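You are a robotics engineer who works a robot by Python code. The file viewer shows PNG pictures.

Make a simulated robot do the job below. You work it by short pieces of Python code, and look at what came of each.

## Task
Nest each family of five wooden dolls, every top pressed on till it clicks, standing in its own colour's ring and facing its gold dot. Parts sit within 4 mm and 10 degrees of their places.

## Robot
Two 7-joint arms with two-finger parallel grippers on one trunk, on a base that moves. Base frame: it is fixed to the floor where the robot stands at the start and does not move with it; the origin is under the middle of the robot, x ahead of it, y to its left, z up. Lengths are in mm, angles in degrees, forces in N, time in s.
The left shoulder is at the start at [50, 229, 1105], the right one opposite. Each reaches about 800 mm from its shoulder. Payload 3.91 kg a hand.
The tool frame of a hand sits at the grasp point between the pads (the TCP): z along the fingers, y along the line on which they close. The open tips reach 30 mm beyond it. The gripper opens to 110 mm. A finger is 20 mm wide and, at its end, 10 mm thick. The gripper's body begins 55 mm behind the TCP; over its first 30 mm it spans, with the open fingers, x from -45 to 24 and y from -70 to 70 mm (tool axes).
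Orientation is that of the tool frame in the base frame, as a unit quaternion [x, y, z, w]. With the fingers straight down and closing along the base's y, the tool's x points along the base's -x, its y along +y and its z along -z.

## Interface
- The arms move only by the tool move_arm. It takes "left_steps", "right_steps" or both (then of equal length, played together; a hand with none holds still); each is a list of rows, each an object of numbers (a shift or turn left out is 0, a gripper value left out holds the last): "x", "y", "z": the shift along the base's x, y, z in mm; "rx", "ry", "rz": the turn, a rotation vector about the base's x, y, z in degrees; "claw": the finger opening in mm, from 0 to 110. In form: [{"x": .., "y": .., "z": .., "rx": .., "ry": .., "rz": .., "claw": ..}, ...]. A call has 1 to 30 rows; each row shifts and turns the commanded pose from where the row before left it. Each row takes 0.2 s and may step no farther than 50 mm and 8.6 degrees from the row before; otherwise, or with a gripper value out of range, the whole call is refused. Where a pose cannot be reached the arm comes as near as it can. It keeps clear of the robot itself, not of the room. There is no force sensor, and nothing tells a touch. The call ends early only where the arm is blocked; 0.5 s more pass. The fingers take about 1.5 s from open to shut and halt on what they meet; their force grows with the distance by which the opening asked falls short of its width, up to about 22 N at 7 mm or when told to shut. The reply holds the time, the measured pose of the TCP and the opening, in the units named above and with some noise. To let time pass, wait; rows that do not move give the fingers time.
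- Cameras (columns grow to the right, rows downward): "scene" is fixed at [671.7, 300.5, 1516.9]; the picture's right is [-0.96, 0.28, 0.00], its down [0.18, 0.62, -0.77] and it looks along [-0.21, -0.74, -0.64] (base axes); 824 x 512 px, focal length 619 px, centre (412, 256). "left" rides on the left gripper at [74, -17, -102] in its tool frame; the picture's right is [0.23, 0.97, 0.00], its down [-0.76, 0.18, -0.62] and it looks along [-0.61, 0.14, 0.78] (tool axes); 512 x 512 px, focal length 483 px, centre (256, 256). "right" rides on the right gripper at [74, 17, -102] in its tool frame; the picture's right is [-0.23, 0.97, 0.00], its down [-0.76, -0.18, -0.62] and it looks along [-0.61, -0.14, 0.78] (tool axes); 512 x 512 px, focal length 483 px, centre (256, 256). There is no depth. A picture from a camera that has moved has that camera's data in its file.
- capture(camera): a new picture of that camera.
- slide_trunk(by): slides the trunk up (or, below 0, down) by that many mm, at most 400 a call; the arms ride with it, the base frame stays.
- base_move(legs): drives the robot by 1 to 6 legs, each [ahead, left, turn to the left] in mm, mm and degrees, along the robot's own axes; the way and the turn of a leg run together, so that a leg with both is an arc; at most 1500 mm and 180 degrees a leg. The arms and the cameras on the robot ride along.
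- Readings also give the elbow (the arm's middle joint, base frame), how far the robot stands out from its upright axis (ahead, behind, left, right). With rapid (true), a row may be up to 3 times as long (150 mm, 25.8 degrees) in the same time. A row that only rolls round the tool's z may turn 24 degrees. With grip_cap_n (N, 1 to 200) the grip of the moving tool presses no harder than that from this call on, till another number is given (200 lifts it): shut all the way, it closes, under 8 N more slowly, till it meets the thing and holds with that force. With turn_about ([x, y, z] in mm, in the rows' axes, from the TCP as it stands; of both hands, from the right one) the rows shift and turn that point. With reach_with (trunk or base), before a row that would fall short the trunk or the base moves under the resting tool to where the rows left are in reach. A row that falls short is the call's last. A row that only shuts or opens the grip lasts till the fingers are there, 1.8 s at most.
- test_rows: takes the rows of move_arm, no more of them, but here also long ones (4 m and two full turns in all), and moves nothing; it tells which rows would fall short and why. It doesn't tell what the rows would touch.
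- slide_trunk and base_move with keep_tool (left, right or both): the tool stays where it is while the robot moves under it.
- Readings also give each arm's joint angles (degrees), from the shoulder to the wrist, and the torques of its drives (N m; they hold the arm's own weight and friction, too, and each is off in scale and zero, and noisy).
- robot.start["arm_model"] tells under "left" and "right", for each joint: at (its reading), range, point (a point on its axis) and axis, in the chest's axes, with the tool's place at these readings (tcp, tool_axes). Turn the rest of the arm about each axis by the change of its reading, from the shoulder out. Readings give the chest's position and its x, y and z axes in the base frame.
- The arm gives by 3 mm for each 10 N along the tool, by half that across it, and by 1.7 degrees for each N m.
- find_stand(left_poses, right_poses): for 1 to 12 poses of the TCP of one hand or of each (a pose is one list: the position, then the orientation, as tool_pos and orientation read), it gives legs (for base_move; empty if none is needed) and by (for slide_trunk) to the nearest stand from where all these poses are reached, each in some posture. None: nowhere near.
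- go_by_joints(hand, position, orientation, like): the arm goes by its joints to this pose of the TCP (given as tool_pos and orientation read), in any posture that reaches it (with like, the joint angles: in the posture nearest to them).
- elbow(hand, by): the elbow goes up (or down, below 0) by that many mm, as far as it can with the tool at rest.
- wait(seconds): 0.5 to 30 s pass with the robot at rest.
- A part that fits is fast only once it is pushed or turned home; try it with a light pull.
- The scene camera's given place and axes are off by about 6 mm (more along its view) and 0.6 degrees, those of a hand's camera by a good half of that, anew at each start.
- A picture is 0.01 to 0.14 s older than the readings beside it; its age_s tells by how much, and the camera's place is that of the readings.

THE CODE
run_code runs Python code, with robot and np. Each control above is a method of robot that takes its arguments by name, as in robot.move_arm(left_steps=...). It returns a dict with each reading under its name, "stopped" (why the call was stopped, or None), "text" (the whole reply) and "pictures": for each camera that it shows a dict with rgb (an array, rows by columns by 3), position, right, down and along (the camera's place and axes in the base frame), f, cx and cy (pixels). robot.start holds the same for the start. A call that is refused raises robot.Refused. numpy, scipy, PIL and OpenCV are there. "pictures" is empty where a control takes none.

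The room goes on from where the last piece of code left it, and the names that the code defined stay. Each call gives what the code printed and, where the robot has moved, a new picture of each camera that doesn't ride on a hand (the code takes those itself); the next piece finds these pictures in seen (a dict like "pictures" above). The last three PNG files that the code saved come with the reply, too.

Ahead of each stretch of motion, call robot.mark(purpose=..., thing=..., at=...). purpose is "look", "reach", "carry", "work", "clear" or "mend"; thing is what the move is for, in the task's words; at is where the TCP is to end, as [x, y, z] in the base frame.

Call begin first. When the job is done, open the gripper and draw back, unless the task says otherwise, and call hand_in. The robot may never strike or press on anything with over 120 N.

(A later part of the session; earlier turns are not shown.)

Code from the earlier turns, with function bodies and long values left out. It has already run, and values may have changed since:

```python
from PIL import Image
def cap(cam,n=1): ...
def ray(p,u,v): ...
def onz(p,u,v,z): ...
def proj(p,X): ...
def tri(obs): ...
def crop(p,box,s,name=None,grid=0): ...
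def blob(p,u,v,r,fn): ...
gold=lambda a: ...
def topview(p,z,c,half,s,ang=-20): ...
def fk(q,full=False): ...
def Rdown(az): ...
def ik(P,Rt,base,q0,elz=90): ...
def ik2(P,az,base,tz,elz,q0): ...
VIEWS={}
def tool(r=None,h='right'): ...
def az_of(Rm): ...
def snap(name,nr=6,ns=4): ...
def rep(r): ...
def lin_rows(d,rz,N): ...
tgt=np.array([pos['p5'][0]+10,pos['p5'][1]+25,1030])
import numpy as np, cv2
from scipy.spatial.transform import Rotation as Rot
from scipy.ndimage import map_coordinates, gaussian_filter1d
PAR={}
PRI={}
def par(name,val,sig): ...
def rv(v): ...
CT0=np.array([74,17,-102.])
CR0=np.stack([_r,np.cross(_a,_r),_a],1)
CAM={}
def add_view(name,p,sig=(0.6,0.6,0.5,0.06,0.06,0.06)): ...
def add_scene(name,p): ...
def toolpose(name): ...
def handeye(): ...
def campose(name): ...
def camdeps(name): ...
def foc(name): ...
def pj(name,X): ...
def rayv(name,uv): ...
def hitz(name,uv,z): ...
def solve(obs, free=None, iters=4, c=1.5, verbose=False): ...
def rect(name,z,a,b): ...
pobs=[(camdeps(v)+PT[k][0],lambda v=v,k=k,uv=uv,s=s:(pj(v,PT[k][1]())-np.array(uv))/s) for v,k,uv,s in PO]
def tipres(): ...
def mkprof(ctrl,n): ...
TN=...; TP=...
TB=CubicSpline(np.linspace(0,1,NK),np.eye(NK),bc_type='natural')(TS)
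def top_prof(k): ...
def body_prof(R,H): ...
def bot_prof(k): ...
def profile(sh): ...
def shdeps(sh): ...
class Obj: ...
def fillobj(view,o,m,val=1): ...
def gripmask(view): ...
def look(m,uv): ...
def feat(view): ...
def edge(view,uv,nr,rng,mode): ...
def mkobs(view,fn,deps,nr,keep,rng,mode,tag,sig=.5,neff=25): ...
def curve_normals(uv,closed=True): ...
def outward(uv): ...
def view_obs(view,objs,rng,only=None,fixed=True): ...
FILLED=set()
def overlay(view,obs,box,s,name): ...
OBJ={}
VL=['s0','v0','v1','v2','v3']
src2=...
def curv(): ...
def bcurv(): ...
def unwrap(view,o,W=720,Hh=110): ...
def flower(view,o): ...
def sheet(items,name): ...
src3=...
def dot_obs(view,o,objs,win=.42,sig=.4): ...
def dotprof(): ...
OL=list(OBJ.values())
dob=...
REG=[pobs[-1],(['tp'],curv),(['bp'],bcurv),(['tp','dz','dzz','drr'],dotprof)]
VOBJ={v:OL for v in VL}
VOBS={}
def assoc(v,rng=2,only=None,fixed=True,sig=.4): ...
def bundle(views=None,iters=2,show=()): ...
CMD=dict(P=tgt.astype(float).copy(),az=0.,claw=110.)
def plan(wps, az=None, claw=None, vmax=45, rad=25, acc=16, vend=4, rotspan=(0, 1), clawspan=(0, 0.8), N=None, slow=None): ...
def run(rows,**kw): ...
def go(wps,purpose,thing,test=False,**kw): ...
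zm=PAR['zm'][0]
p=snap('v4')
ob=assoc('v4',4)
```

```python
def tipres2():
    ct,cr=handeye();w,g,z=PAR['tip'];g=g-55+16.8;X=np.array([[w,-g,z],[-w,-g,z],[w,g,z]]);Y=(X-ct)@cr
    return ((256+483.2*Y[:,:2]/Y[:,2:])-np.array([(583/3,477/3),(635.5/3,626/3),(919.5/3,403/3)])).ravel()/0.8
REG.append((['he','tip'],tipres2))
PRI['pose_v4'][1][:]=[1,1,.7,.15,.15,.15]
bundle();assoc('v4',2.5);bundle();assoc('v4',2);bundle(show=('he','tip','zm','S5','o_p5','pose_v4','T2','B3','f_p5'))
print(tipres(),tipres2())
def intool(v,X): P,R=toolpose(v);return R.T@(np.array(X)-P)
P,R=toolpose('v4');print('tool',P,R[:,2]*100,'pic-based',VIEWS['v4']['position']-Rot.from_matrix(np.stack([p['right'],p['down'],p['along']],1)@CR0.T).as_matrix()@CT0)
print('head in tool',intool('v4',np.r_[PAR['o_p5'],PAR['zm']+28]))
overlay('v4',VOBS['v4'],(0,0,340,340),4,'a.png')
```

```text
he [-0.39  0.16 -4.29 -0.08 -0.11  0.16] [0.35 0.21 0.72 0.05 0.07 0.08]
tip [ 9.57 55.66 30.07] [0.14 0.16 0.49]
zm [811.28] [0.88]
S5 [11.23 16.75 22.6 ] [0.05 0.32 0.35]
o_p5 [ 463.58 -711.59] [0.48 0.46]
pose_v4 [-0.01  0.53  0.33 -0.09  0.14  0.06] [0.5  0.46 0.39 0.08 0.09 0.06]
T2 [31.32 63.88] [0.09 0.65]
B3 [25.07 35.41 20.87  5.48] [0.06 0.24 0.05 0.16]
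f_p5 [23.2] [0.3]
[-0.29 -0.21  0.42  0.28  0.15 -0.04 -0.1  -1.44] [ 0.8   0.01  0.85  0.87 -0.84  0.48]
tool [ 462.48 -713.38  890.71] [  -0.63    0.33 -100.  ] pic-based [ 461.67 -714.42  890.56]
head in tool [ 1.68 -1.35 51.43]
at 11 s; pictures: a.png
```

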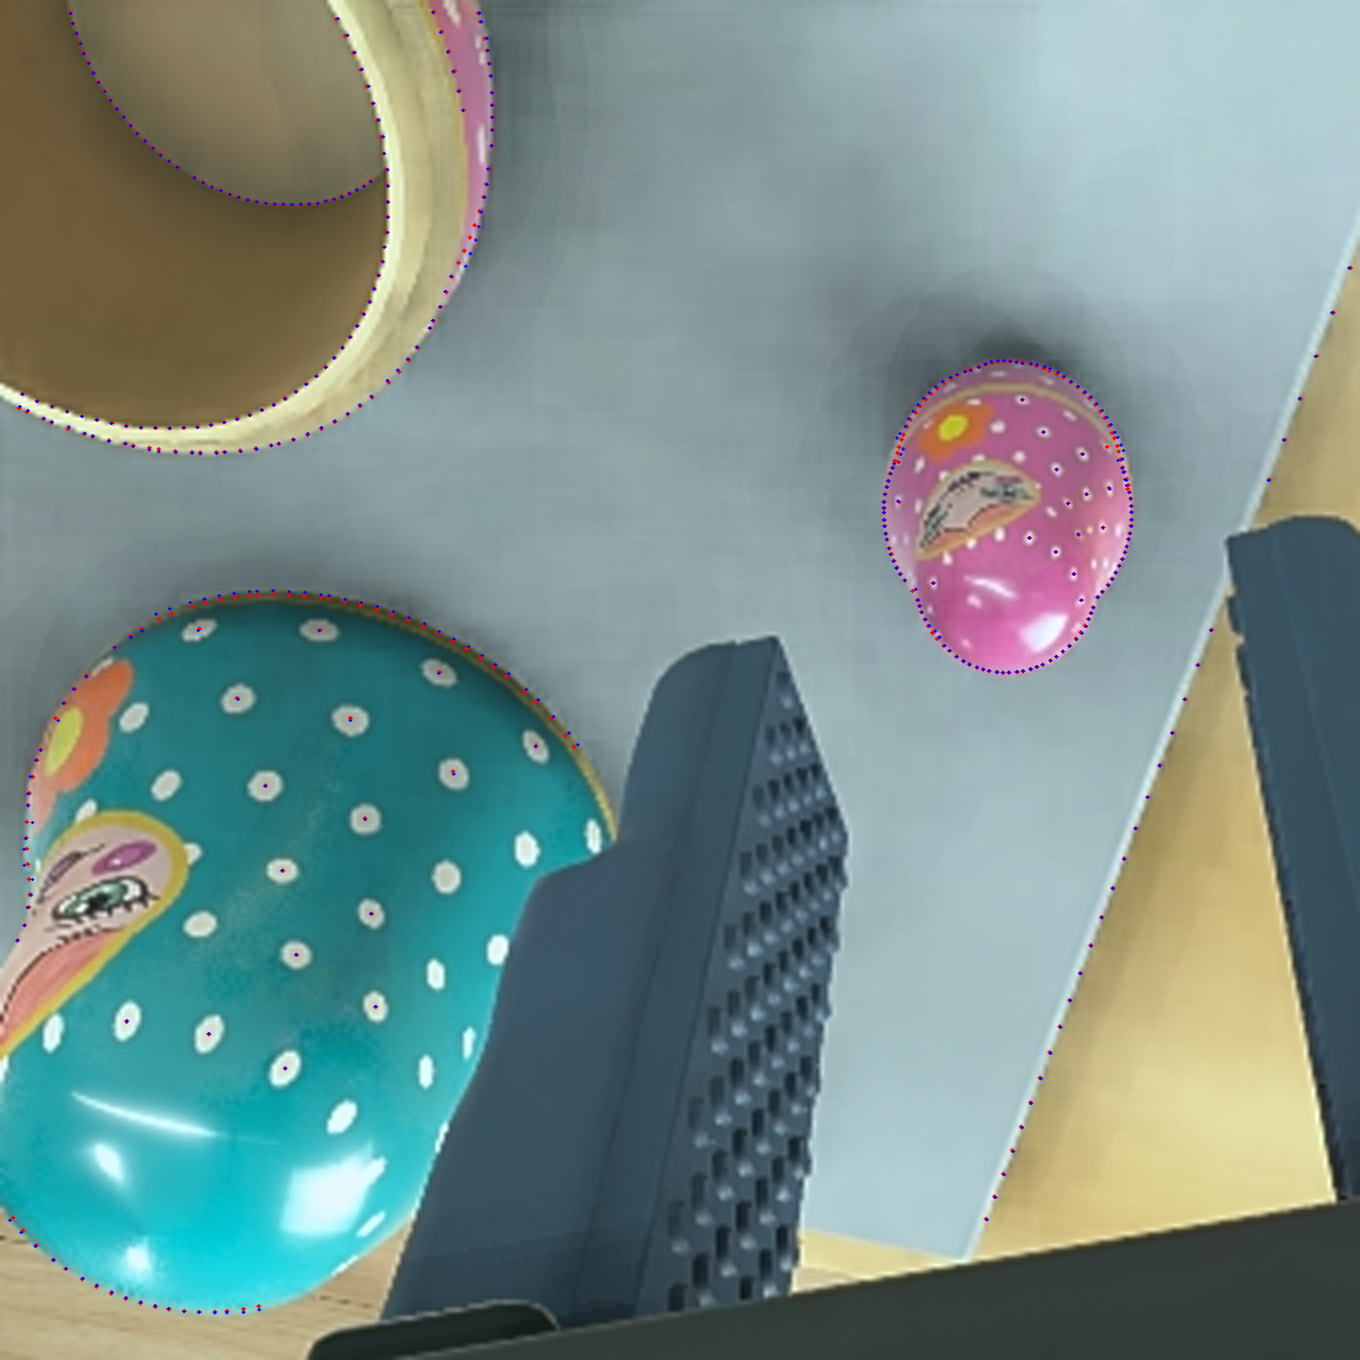

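```python
def tipc(v): P,R=toolpose(v);return P+30*R[:,2]
def grasp(v,o,h,thing,cap=200):
    d=o.pose(v)[0]+[0,0,h]-tipc(v);print('shift',d);tg=CMD['P']+d
    rows=plan([CMD['P']+[d[0],d[1],d[2]*.4],tg],vmax=14,rad=6,acc=8,vend=3)+[dict(x=0.),dict(claw=0.)]
    robot.mark(purpose='reach',thing=thing,at=tg.tolist());return run(rows,grip_cap_n=cap)
def newview(name,objs,sig=(1,1,.7,.15,.15,.15),ns=4):
    p=snap(name,ns=ns);add_view(name,p,sig);VOBJ[name]=list(objs);return p
grasp('v4',OBJ['p5'],28.5,'smallest pink doll',cap=12)
p=newview('v5',OL);ob=assoc('v5',3);overlay('v5',ob,(100,60,400,340),4,'a.png')
```

```text
shift [  1.29   1.69 -20.93]
t 13.1 stop None P [ 464.7 -711.5  870.4] az 9.8 z-axis [0.0, 0.0, -1.0] gap 14.8 
  q [-47.0, 47.6, 54.0, 87.8, -117.3, 87.8, -30.6] elbow [191.4, -590.1, 1080.2] tq [-1.97, 8.85, 4.18, 2.68, 0.04, -0.08, 0.0]
  rows 5 cmd [ 464.53 -709.81  870.14] 10.0 err [ 0.17 -1.69  0.26]
v5 cam in tool [  73.23   17.87 -102.  ] along [-0.6073, -0.1405, 0.782]
at 13 s; pictures: scene, a.png
```

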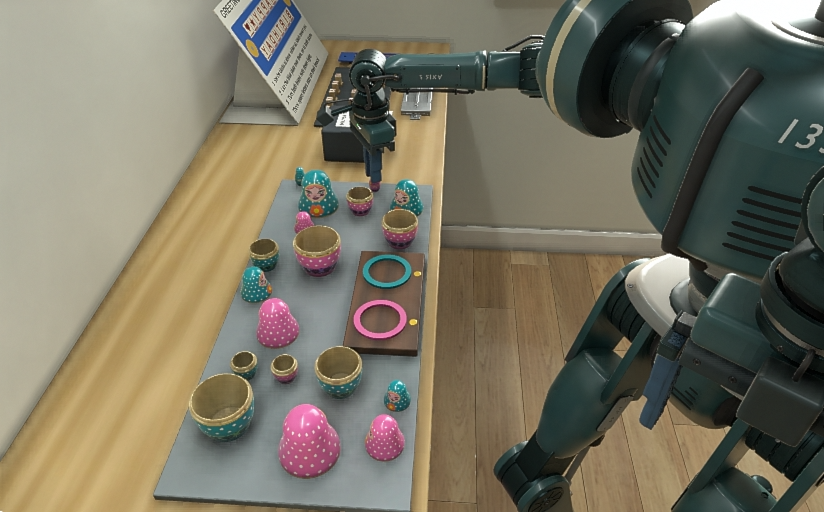

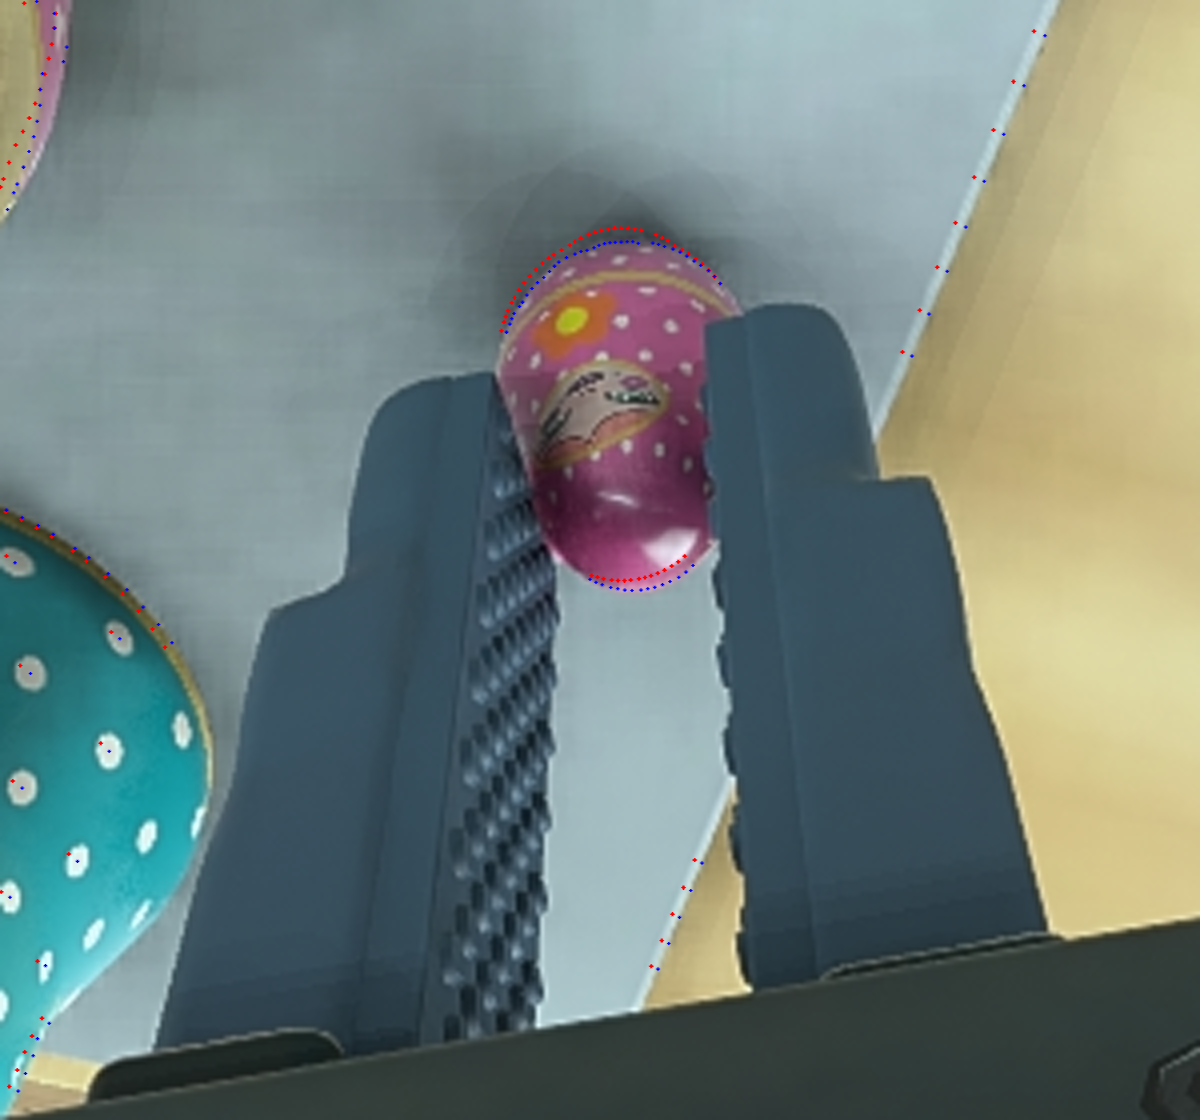

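```python
HC=[0]
def inhand(v,name,shape,src=None,face=None,foot=None,sig=(2,1,2,3,5)):
    # a new hand-fixed model of the held part, started from where it should be
    HC[0]+=1;nm=name+'h%d'%HC[0];P,R=toolpose(v)
    if src is not None and src.frame=='hand':
        q=PAR[src.p].copy();f=PAR['f_'+src.name][0]
        if foot is not None: q[:3]+=rv([q[3],q[4],0])@[0,0,foot]
    else:
        q=np.r_[R.T@(src.pose(v)[0]-P),0,0];f=PAR['f_'+src.name][0]-az_of(R)
    par('o_'+nm,q,sig);par('f_'+nm,f if face is None else face,6);o=Obj(nm,shape,'hand');o.front_of=set(OBJ)|{'x'};return o
def fitview(v,free,rngs=(5,3,2,2),show=True):
    for rg in rngs:
        ob=assoc(v,rg,sig=max(.4,rg/4));sd=solve(ob,free=['pose_'+v]+free,iters=3,c=2)
    if show:
        for k in ['pose_'+v]+free: print(k,PAR[k],sd.get(k))
        print([(o[3]['tag'],len(o[3]['me']),round(float(np.median(np.abs(o[1]()))*o[3]['sg']),2)) for o in ob])
    return ob
def others(*names): return [o for k,o in OBJ.items() if k not in names]
H=inhand('v5','p5','S5',OBJ['p5']);VOBJ['v5']=others('p5')+[H]
fitview('v5',[H.p,'f_'+H.name])
del OBJ['p5']
def footoff(H,az):   # foot of the held part from the TCP, in base axes, with the hand upright at az
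    return Rdown(az)@PAR[H.p][:3]
azT=-8-PAR['f_'+H.name][0];zm=PAR['zm'][0];print('az',azT)
B=np.r_[PAR['o_pB4'],zm+31+12]-footoff(H,azT);A=CMD['P'].copy()
go([[A[0],A[1],965],[B[0],B[1],965],B],'carry','smallest pink doll',az=azT,rad=45,rotspan=(.15,.85),test=True)
H=inhand('v5','p5','S5',H);p=newview('v6',others()+[H]);ob=fitview('v6',[H.p,'f_'+H.name]);overlay('v6',ob,(0,0,512,360),3,'a.png')
```

```text
pose_v5 [ 0.82  0.95 -0.16 -0.05  0.2   0.2 ] [0.08 0.07 0.11 0.06 0.05 0.03]
o_p5h1 [-0.14  0.07 54.32  1.15 -2.55] [0.33 0.17 0.97 0.53 0.54]
f_p5h1 [13.34] None
[('tT2:sil', 34, 0.54), ('pB3:sil', 59, 0.36), ('pB3:rim', 51, 0.2), ('pB3:seam', 12, 0.42), ('pB3:floor', 38, 0.2), ('p5h1:sil', 50, 0.16), ('mat3', 16, 0.43), ('tT2:dots', 22, 0.2)]
az -21.337127098774538
t 17.3 stop None P [ 693.  -288.3  909.3] az -21.3 z-axis [-0.0007, -0.0039, -1.0] gap 14.7 
  q [42.4, 46.5, -44.6, 93.1, -120.5, 97.7, 67.6] elbow [474.1, -491.0, 1070.2] tq [13.6, 4.3, 4.05, 3.04, 0.01, -0.17, -0.02]
  rows 17 cmd [ 691.33 -287.1   908.59] -21.3 err [ 1.67 -1.2   0.71]
v6 cam in tool [  73.36   19.57 -102.37] along [-0.6064, -0.1426, 0.7822]
pose_v6 [ 0.31 -0.08  0.12  0.05  0.12  0.07] [0.05 0.05 0.06 0.03 0.04 0.02]
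o_p5h2 [ 0.78  0.23 53.38  1.44 -2.08] [0.32 0.17 0.94 0.54 0.51]
f_p5h2 [13.34] None
[('pT2:sil', 51, 0.27), ('tB4:sil', 47, 0.23), ('tB4:rim', 20, 0.7), ('pB4:sil', 84, 0.25), ('pB4:rim', 55, 1.4), ('pB4:seam', 18, 0.2), ('tB2:sil', 8, 0.2), ('tB2:rim', 10, 0.24), ('tB2:seam', 8, 0.37), ('tB2:floor', 5, 0.28), ('tB1:sil', 57, 0.87), ('tB1:rim', 32, 0.6), ('tB1:seam', 12, 1.32), ('tB1:floor', 13, 0.17), ('pT1:sil', 36, 1.02), ('p5h2:sil', 53, 0.23), ('ringP0', 11, 0.19), ('pT1:dots', 21, 0.42)]
at 17 s; pictures: scene, a.png
```

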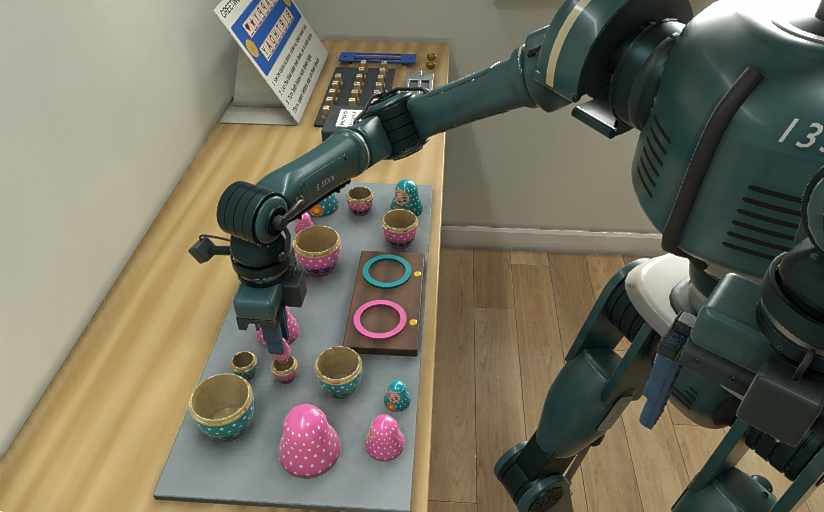

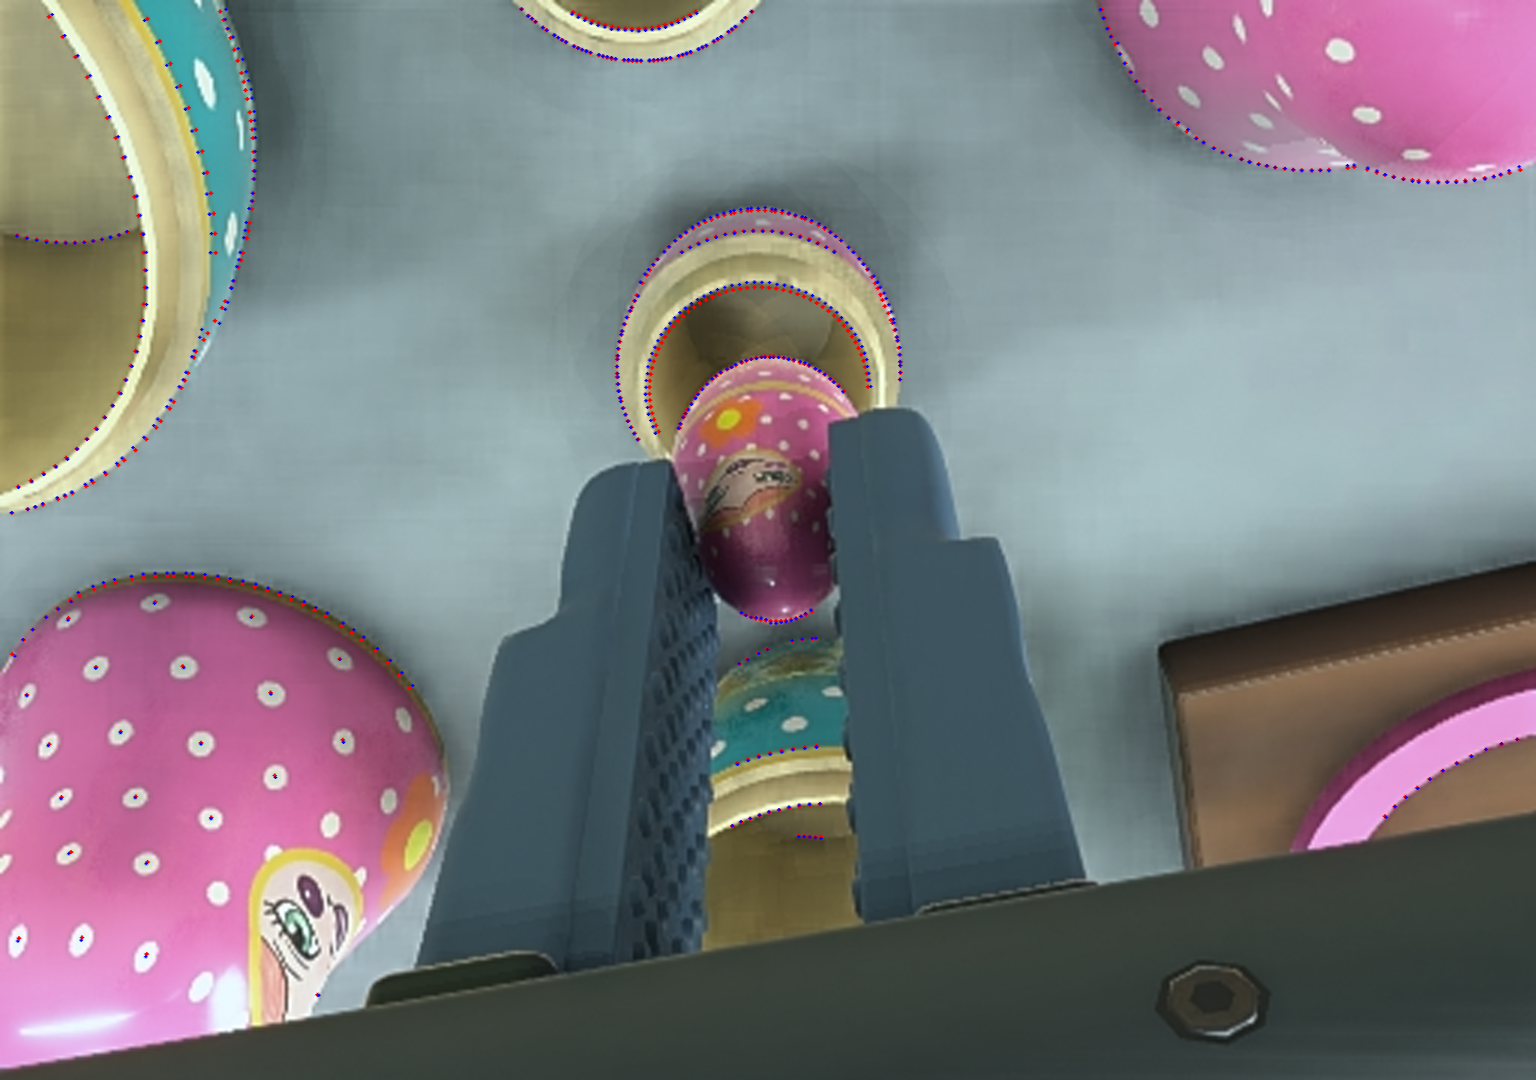

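```python
src2=src2.replace("""    return [(camdeps(view)+deps,lambda:((pj(view,fn()[k])-me)*nk).sum(1)/sg,""","""    ty=tag.split(':')[-1] if ':' in tag else tag[:3]+(tag[-1] if tag[:3]=='rin' else '')
    if ty=='sil': ty+=('B' if tag[1]=='B' else 'T')
    bn='eb_'+CAM[view]['kind']+'_'+ty
    if bn not in PAR: par(bn,0,.5 if ty[:3] in('sil','rim','sea') else .15)
    return [(camdeps(view)+deps+[bn],lambda:(((pj(view,fn()[k])-me)*nk).sum(1)+PAR[bn][0])/sg,""")
open('fit2.py','w').write(src2);exec(src2)
H1=VOBJ['v5'][-1]
par(H1.p,[0,0,58.7,0,0],[2,1,.3,.7,.7]);par(H.p,[0,0,58.7,0,0],[2,1,.5,1,2])
for it in range(2):
    for v in VOBJ: assoc(v)
    sd=bundle()
for k in sd:
    if k[:2] not in('o_','f_') or k in(H.p,H1.p,'o_pB4'): print(k,PAR[k],sd[k])
print([(o[3]['tag'],len(o[3]['me']),round(float(np.median(np.abs(o[1]()))*o[3]['sg']),2)) for o in VOBS['v6']])
print('foot',H.pose('v6')[0],'B4',OBJ['pB4'].pose()[0],'tip',tipc('v6'))
overlay('v6',VOBS['v6'],(180,50,340,230),7,'a.png')
```

```text
he [-0.37  0.26 -4.21 -0.08 -0.13  0.16] [0.29 0.19 0.54 0.05 0.06 0.07]
sc [-1.49  5.86  7.37 -0.23 -0.11 -0.2 ] [1.27 0.83 1.24 0.04 0.07 0.06]
fs [-0.] [0.01]
fh [-0.] [0.01]
pose_v0 [ 0.22 -0.49  0.22  0.01  0.02  0.02] [0.39 0.39 0.3  0.04 0.05 0.04]
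pose_v1 [-0.49  0.59 -0.03  0.05 -0.02  0.02] [0.39 0.4  0.31 0.04 0.04 0.03]
pose_v2 [-0.14 -0.39 -0.19 -0.03  0.01  0.  ] [0.4  0.39 0.3  0.04 0.05 0.04]
pose_v3 [ 0.28  0.03 -0.09  0.01 -0.01 -0.08] [0.42 0.4  0.31 0.05 0.05 0.04]
zm [810.85] [0.6]
zb [826.61] [0.64]
mat [ 606.68 -425.79  -19.47  687.55  308.3 ] [0.42 0.45 0.09 0.91 0.55]
board [ 518.3  -394.59  -19.69  218.5   106.7 ] [21.06  7.54  0.13  0.33 44.72]
dotT [ 456.7  -430.79] [0.35 0.33]
dotP [ 493.31 -327.17] [0.41 0.36]
tip [ 9.58 55.68 30.2 ] [0.13 0.15 0.43]
tp [ 2.43  0.66 -1.4   0.46  4.7   6.98  4.74  1.72 -0.14 -0.08] [0.28 0.38 0.51 0.43 0.4  0.33 0.5  0.97 1.33 0.91]
bp [67.64 80.36 93.48 97.69] [0.31 0.42 0.16 0.23]
lip [1.05 1.68] [0.12 0.07]
gl [3.6] [0.45]
ring [30.5 40.1  5.3] [0.15 0.15 0.26]
dr [5.91] [0.15]
ringT [ 503.9  -447.46] [0.32 0.31]
ringP [ 540.51 -343.79] [0.38 0.35]
T1 [38.7  78.62] [0.1  0.79]
B1 [39.06 55.26 34.98  5.34] [0.08 0.24 0.07 0.19]
F1 [24.68  3.61] [0.2  0.51]
T2 [31.81 64.57] [0.09 0.64]
B2 [31.96 45.26 27.96  5.42] [0.07 0.22 0.07 0.18]
F2 [19.75  4.  ] [0.3  0.48]
T3 [25.13 50.87] [0.09 0.56]
B3 [25.22 35.89 21.2   5.18] [0.06 0.19 0.06 0.11]
F3 [15.18  4.05] [0.16 0.4 ]
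T4 [18.34 37.62] [0.13 0.47]
B4 [18.44 26.28 14.44  5.06] [0.05 0.2  0.05 0.14]
S5 [11.5  16.43 23.15] [0.05 0.28 0.32]
o_pB4 [ 690.96 -287.19] [0.5  0.48]
dz [11.26 14.69] [0.41 0.19]
dzz [ 0.2  -0.13 -0.12  0.04  0.03  0.02] [0.37 0.29 0.24 0.24 0.29 0.37]
drr [99.43 88.92 77.47 71.08 68.74 56.24] [0.26 0.24 0.25 0.27 0.25 0.22]
pose_v4 [-0.12  0.16  0.51 -0.02  0.11 -0.01] [0.43 0.4  0.31 0.07 0.08 0.06]
pose_v5 [0.74 0.56 0.06 0.02 0.04 0.12] [0.43 0.4  0.32 0.07 0.08 0.06]
o_p5h1 [-1.65 -0.25 58.76  0.43 -0.42] [0.25 0.15 0.29 0.25 0.31]
o_p5h2 [-1.01 -0.15 58.41  0.69  0.02] [0.28 0.18 0.46 0.48 0.45]
pose_v6 [-0.31 -0.05 -0.28  0.14 -0.01 -0.02] [0.58 0.52 0.32 0.07 0.07 0.05]
eb_scene_silT [-0.35] [0.05]
eb_scene_silB [-0.19] [0.05]
eb_scene_rim [-0.47] [0.04]
eb_scene_seam [0.34] [0.08]
eb_scene_floor [-0.04] [0.13]
eb_scene_rin0 [-0.12] [0.09]
eb_scene_rin1 [0.04] [0.09]
eb_scene_dot [-0.01] [0.1]
eb_scene_mat [0.03] [0.11]
eb_scene_boa [0.05] [0.12]
eb_hand_silT [-0.47] [0.06]
eb_hand_silB [-0.07] [0.06]
eb_hand_rin0 [0.04] [0.13]
eb_hand_rin1 [0.02] [0.13]
eb_hand_dot [0.02] [0.14]
eb_hand_boa [0.1] [0.14]
eb_hand_rim [-0.4] [0.06]
eb_hand_seam [0.22] [0.09]
eb_hand_floor [-0.04] [0.12]
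eb_hand_mat [0.02] [0.13]
[('pT2:sil', 49, 0.17), ('tB4:sil', 47, 0.05), ('tB4:rim', 22, 0.05), ('pB4:sil', 84, 0.24), ('pB4:rim', 56, 0.09), ('pB4:seam', 18, 0.17), ('tB2:sil', 7, 0.13), ('tB2:rim', 9, 0.11), ('tB2:seam', 8, 0.07), ('tB2:floor', 6, 0.21), ('tB1:sil', 56, 0.46), ('tB1:rim', 32, 0.14), ('tB1:seam', 12, 0.15), ('tB1:floor', 13, 0.2), ('pT1:sil', 33, 0.17), ('p5h2:sil', 53, 0.23), ('ringP0', 11, 0.11), ('pT1:dots', 21, 0.08)]
foot [ 691.06 -288.94  850.79] B4 [ 690.96 -287.19  810.85] tip [ 691.96 -289.42  879.2 ]
at 17 s; pictures: a.png
```

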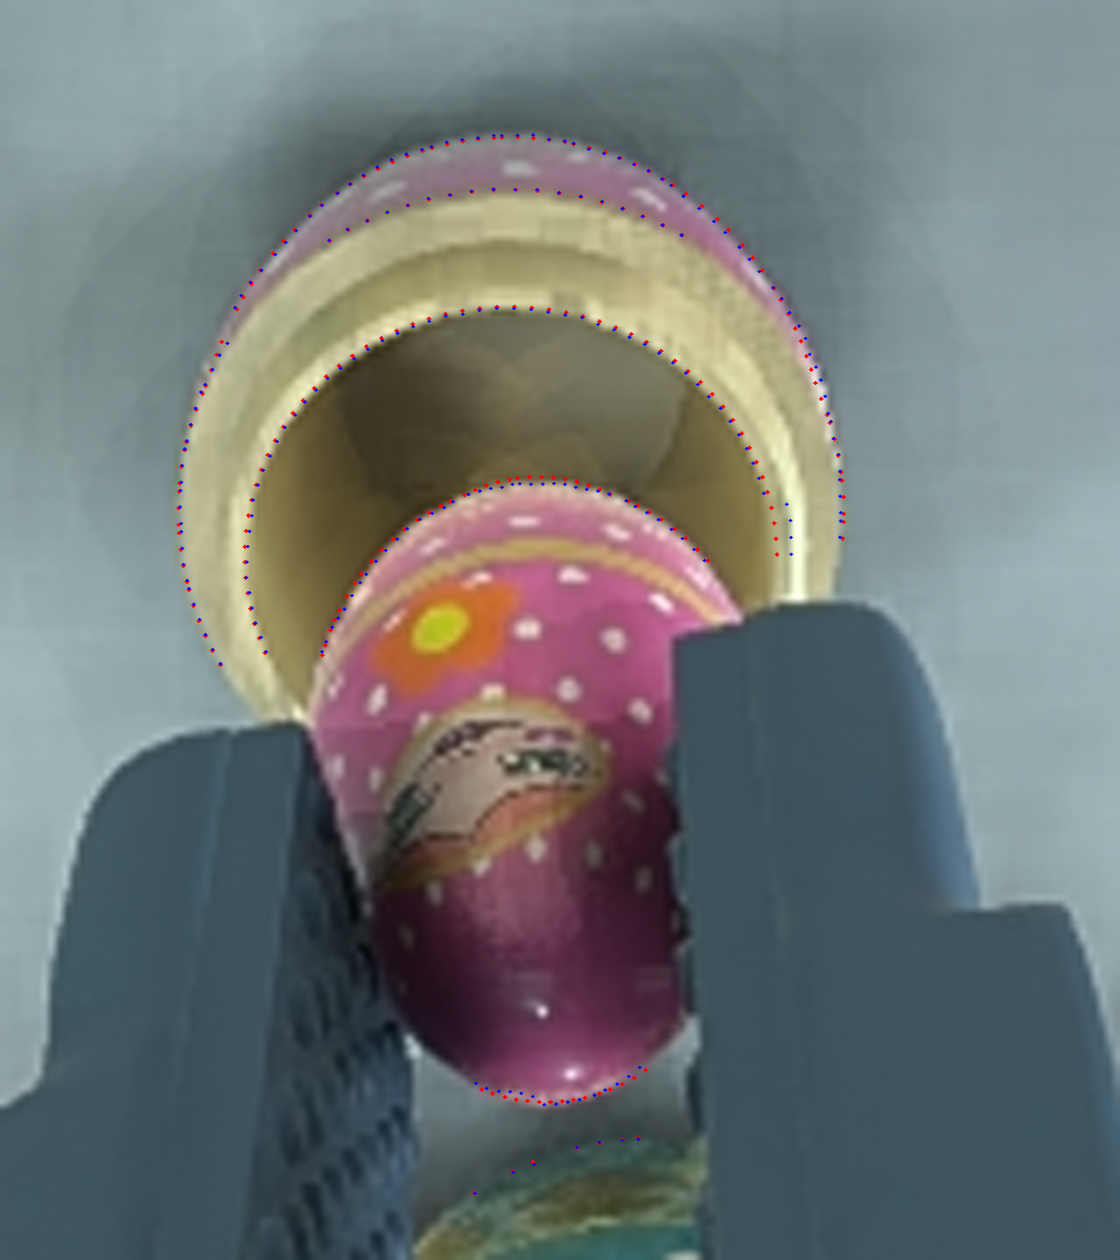

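```python
def lower(v,H,target,thing,purpose='carry',vmax=14,extra=[]):
    d=np.array(target)-H.pose(v)[0];print('shift',d);tg=CMD['P']+d
    rows=plan([CMD['P']+[d[0],d[1],max(d[2]*.25,-6)],tg],vmax=vmax,rad=4,acc=7,vend=2.5)+extra
    robot.mark(purpose=purpose,thing=thing,at=tg.tolist());return run(rows)
lower('v6',H,OBJ['pB4'].pose()[0]+[0,0,5.0],'smallest pink doll')
FILLED.add('pB4')
p=newview('v7',others()+[H]);ob=fitview('v7',[],show=False);print('foot-B4',H.pose('v7')[0]-OBJ['pB4'].pose()[0]);overlay('v7',ob,(150,50,370,250),5,'a.png')
```

```text
shift [ -0.1    1.76 -34.94]
t 18.4 stop None P [ 691.2 -286.3  874.4] az -21.3 z-axis [-0.0004, -0.002, -1.0] gap 14.7 
  q [40.0, 45.1, -46.3, 90.2, -122.9, 93.2, 66.7] elbow [465.7, -485.8, 1061.1] tq [13.24, 4.61, 3.88, 3.47, 0.01, -0.01, 0.02]
  rows 4 cmd [ 691.23 -285.34  873.66] -21.3 err [-0.03 -0.96  0.74]
v7 cam in tool [  73.78   17.8  -101.14] along [-0.6059, -0.144, 0.7823]
foot-B4 [-0.71  1.11  5.01]
at 18 s; pictures: scene, a.png
```

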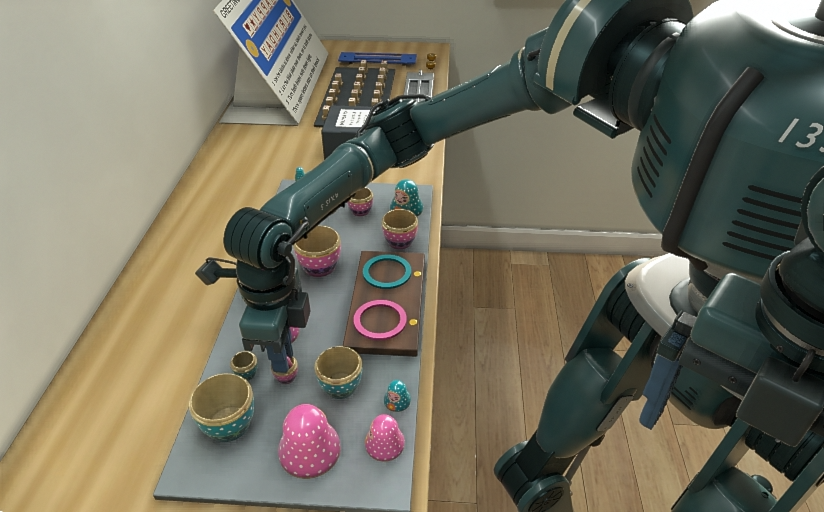

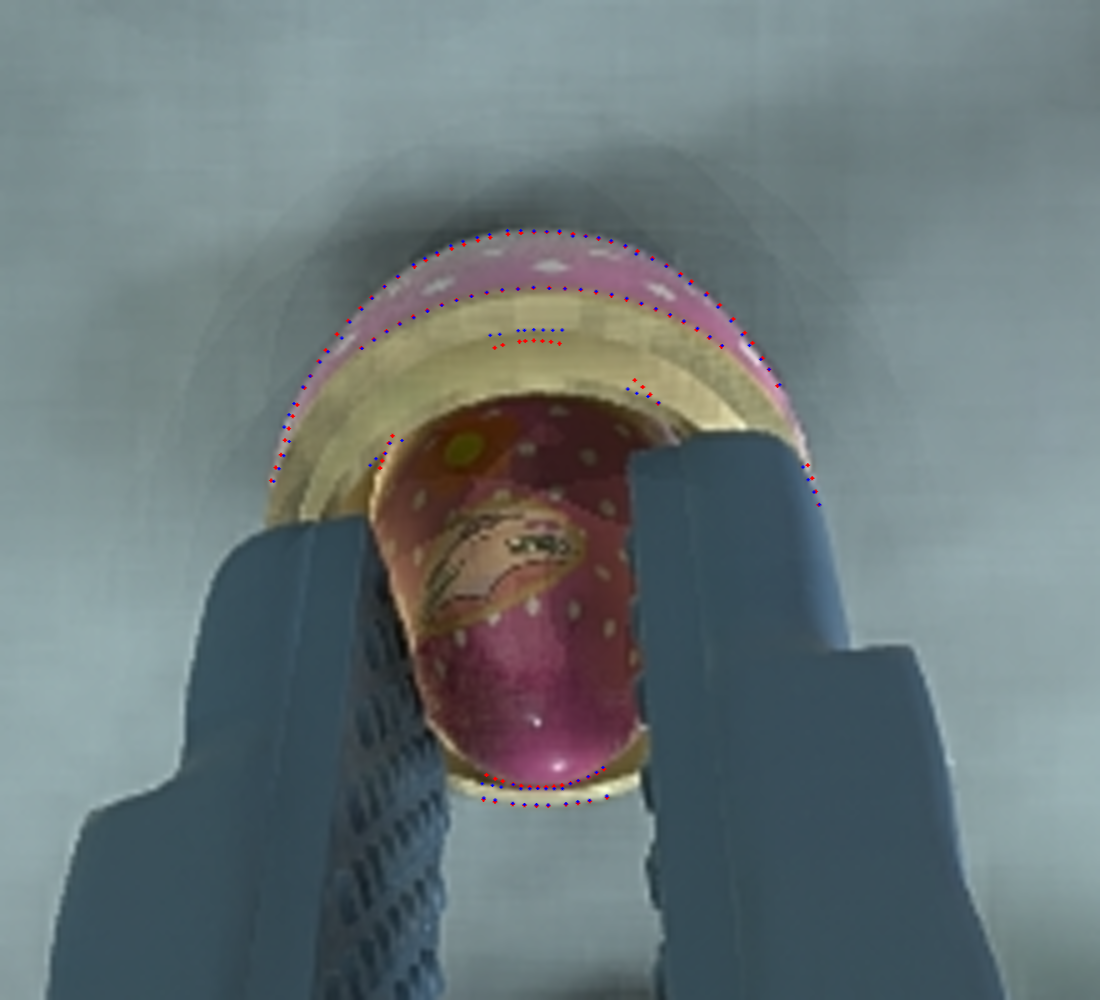

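```python
for v in('v7',): VOBS.pop(v,None);VOBJ.pop(v,None)
FACE={'p':CMD['az']+PAR['f_'+H.name][0]}
def release(claw,thing,n=2):
    robot.mark(purpose='clear',thing=thing,at=CMD['P'].tolist());return run([dict(claw=float(claw))])
def hover_top(k,claw,az,thing,zt,up=27,frac=.55,via=None,**kw):
    o=OBJ[k];h=PAR['T'+k[2]][1]*frac;B=o.pose()[0]+[0,0,PAR['T'+k[2]][1]+9+30];A=CMD['P'].copy()
    w=[[A[0],A[1],max(zt,A[2]+20)]]+(via or [])+([[B[0],B[1],zt]] if zt>B[2]+8 else [])+[B]
    return go(w,'reach',thing,az=az,claw=claw,rad=45,rotspan=(.15,.85),clawspan=(.25,1),test=True,**kw)
release(28,'smallest pink doll')
p=cap('right',4);crop(p,(150,50,370,250),4,'b.png')
hover_top('pT4',40,5,'top of the fourth pink doll',945)
par('f_pT4',-8,10)
p=newview('v8',others());ob=fitview('v8',['o_pT4','f_pT4']);overlay('v8',ob,(0,0,512,360),3,'a.png');print(flower('v8',OBJ['pT4']))
```

```text
t 19.0 stop None P [ 691.9 -285.5  873.4] az -21.3 z-axis [-0.0004, -0.002, -1.0] gap 27.9 
  q [40.0, 45.1, -46.3, 90.2, -122.9, 93.1, 66.7] elbow [468.9, -485.8, 1059.5] tq [13.01, 4.36, 3.95, 3.18, 0.02, -0.06, 0.0]
  rows 1 cmd [ 691.23 -285.34  873.66] -21.3 err [ 0.67 -0.16 -0.26]
t 22.1 stop None P [ 617.8 -623.4  889.2] az 4.8 z-axis [0.0039, 0.0022, -1.0] gap 39.9 
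  q [14.6, 92.4, -45.3, 82.3, -82.8, 59.8, -1.2] elbow [354.8, -619.8, 1225.4] tq [5.35, 13.6, 3.89, -0.59, 0.01, -0.18, 0.04]
  rows 13 cmd [ 617.02 -622.36  887.48] 5.0 err [ 0.78 -1.04  1.72]
v8 cam in tool [  73.61   17.22 -102.13] along [-0.6081, -0.1415, 0.7812]
pose_v8 [-1.25 -0.57  0.33  0.08 -0.12 -0.25] [0.05 0.08 0.05 0.05 0.04 0.03]
o_pT4 [ 617.06 -622.47] [0.05 0.05]
f_pT4 [-11.03] [0.24]
[('tT1:sil', 29, 0.18), ('pT4:sil', 112, 0.47), ('pB3:sil', 15, 0.2), ('pB1:sil', 65, 0.21), ('pB1:rim', 31, 0.09), ('pB1:seam', 17, 0.24), ('tT1:dots', 15, 0.25), ('pT4:dots', 12, 0.24)]
(np.float64(-10.8), 343, np.float64(0.998))
at 22 s; pictures: scene, b.png, a.png
```

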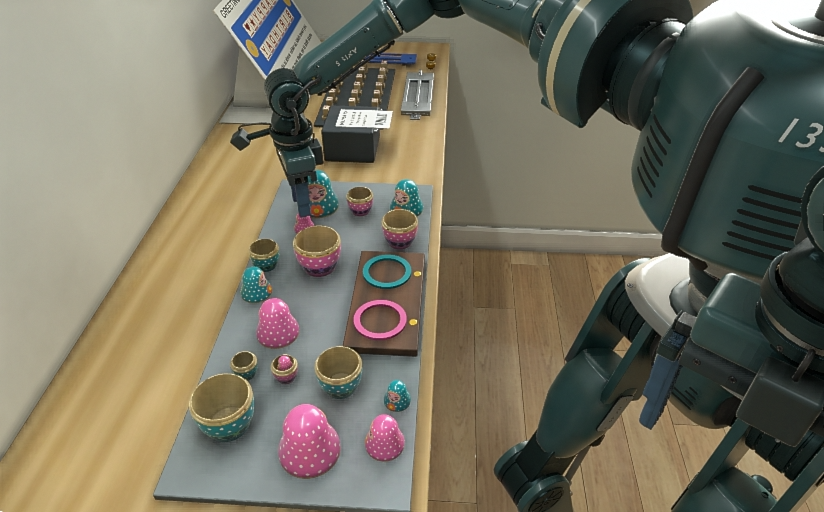

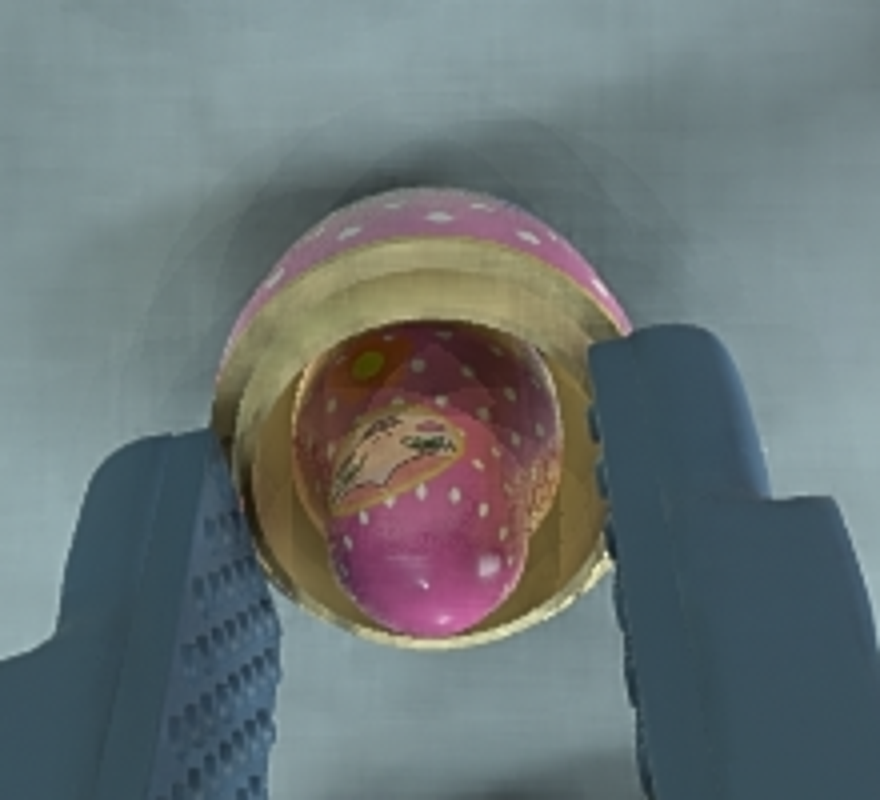

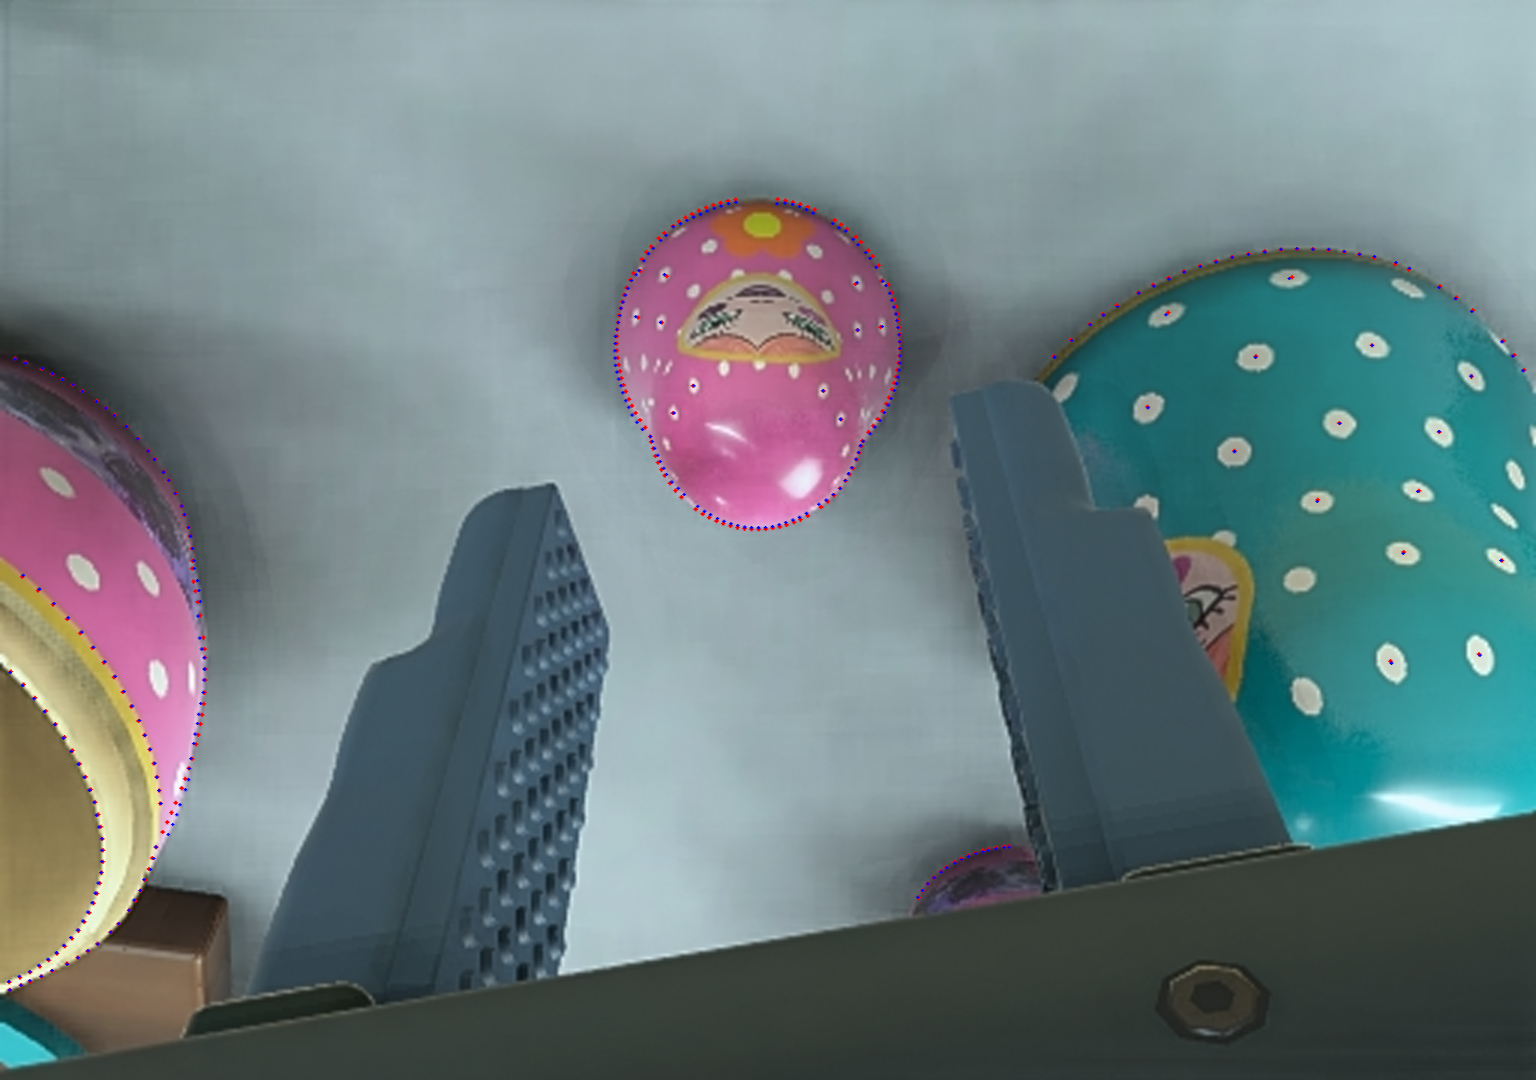

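```python
src3=src3.replace("np.abs(A)<26","np.abs(A)<20").replace("[0,0,36,58,58,36]","[0,0,30,50,50,12]").replace("CAM[view]['rgb'][...,1 if o.name[0]=='p' else 0].astype(np.float32)","CAM[view]['rgb'].min(-1).astype(np.float32)").replace("np.ones((19,19),np.uint8)","np.ones((9,9),np.uint8)").replace("pk-bg<25","pk-bg<18").replace(")<3.5: continue",")<3.0: continue")
open('fit3.py','w').write(src3);exec(src3)
par('f_pT4',-11,5)
for v in VOBJ: assoc(v)
bundle(iters=2);assoc('v8');bundle(show=('he','zm','T4','o_pT4','pose_v8','f_pT4'))
def res(v): print([(o[3]['tag'],len(o[3]['me']),round(float(np.median(np.abs(o[1]()))*o[3]['sg']),2)) for o in VOBS[v]])
res('v8');res('v6')
grasp('v8',OBJ['pT4'],20.0,'top of the fourth pink doll',cap=200)
p=newview('v9',others());ob=fitview('v9',[],rngs=(4,3),show=False)
H=inhand('v9','pT4','T4',OBJ['pT4']);VOBJ['v9']=others('pT4')+[H]
ob=fitview('v9',[H.p,'f_'+H.name]);overlay('v9',ob,(100,40,400,340),4,'a.png');print(H.pose('v9')[0],OBJ['pT4'].pose()[0])
```

```text
he [-0.37  0.17 -4.48 -0.06 -0.1   0.15] [0.28 0.19 0.49 0.04 0.06 0.06]
zm [811.07] [0.53]
T4 [18.51 37.11] [0.06 0.4 ]
o_pT4 [ 617.21 -622.14] [0.37 0.37]
pose_v8 [-0.98 -0.17  0.01 -0.01 -0.01 -0.09] [0.41 0.39 0.31 0.06 0.07 0.06]
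f_pT4 [-10.79] [0.18]
[('tT1:sil', 29, 0.21), ('pT4:sil', 111, 0.59), ('pB3:sil', 16, 0.06), ('pB1:sil', 64, 0.22), ('pB1:rim', 30, 0.09), ('pB1:seam', 17, 0.12), ('tT1:dots', 17, 0.15), ('pT4:dots', 22, 0.22)]
[('pT2:sil', 50, 0.18), ('tB4:sil', 47, 0.05), ('tB4:rim', 22, 0.05), ('pB4:sil', 85, 0.25), ('pB4:rim', 57, 0.09), ('pB4:seam', 18, 0.16), ('tB2:sil', 9, 0.15), ('tB2:rim', 9, 0.09), ('tB2:seam', 8, 0.06), ('tB2:floor', 6, 0.2), ('tB1:sil', 57, 0.52), ('tB1:rim', 32, 0.14), ('tB1:seam', 12, 0.19), ('tB1:floor', 13, 0.19), ('pT1:sil', 33, 0.15), ('p5h2:sil', 54, 0.33), ('ringP0', 11, 0.11), ('pT1:dots', 24, 0.09), ('p5h2:dots', 9, 0.14)]
shift [  0.56   1.5  -28.27]
t 24.0 stop None P [ 617.6 -622.3  860.1] az 5.3 z-axis [0.0039, 0.0022, -1.0] gap 25.2 
  q [14.2, 87.8, -45.5, 78.9, -85.6, 58.7, -2.1] elbow [360.9, -617.8, 1204.5] tq [6.19, 13.21, 3.8, -0.61, 0.04, -0.12, 0.02]
  rows 6 cmd [ 617.58 -620.86  859.21] 5.0 err [ 0.02 -1.44  0.89]
v9 cam in tool [  74.52   18.4  -101.53] along [-0.6078, -0.1418, 0.7814]
pose_v9 [ 0.5  -0.09 -0.51 -0.02  0.05 -0.09] [0.06 0.08 0.06 0.07 0.09 0.05]
o_pT4h3 [-1.81 -0.28 49.26  0.11 -0.45] [0.12 0.07 0.3  0.16 0.23]
f_pT4h3 [-16.43] [0.23]
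[('tT1:sil', 24, 0.16), ('pB1:sil', 49, 0.71), ('pB1:seam', 10, 0.17), ('pT4h3:sil', 54, 0.35), ('tT1:dots', 12, 0.18), ('pT4h3:dots', 17, 0.3)]
[ 616.65 -622.83  810.14] [ 617.21 -622.14  811.07]
at 24 s; pictures: scene, a.png
```

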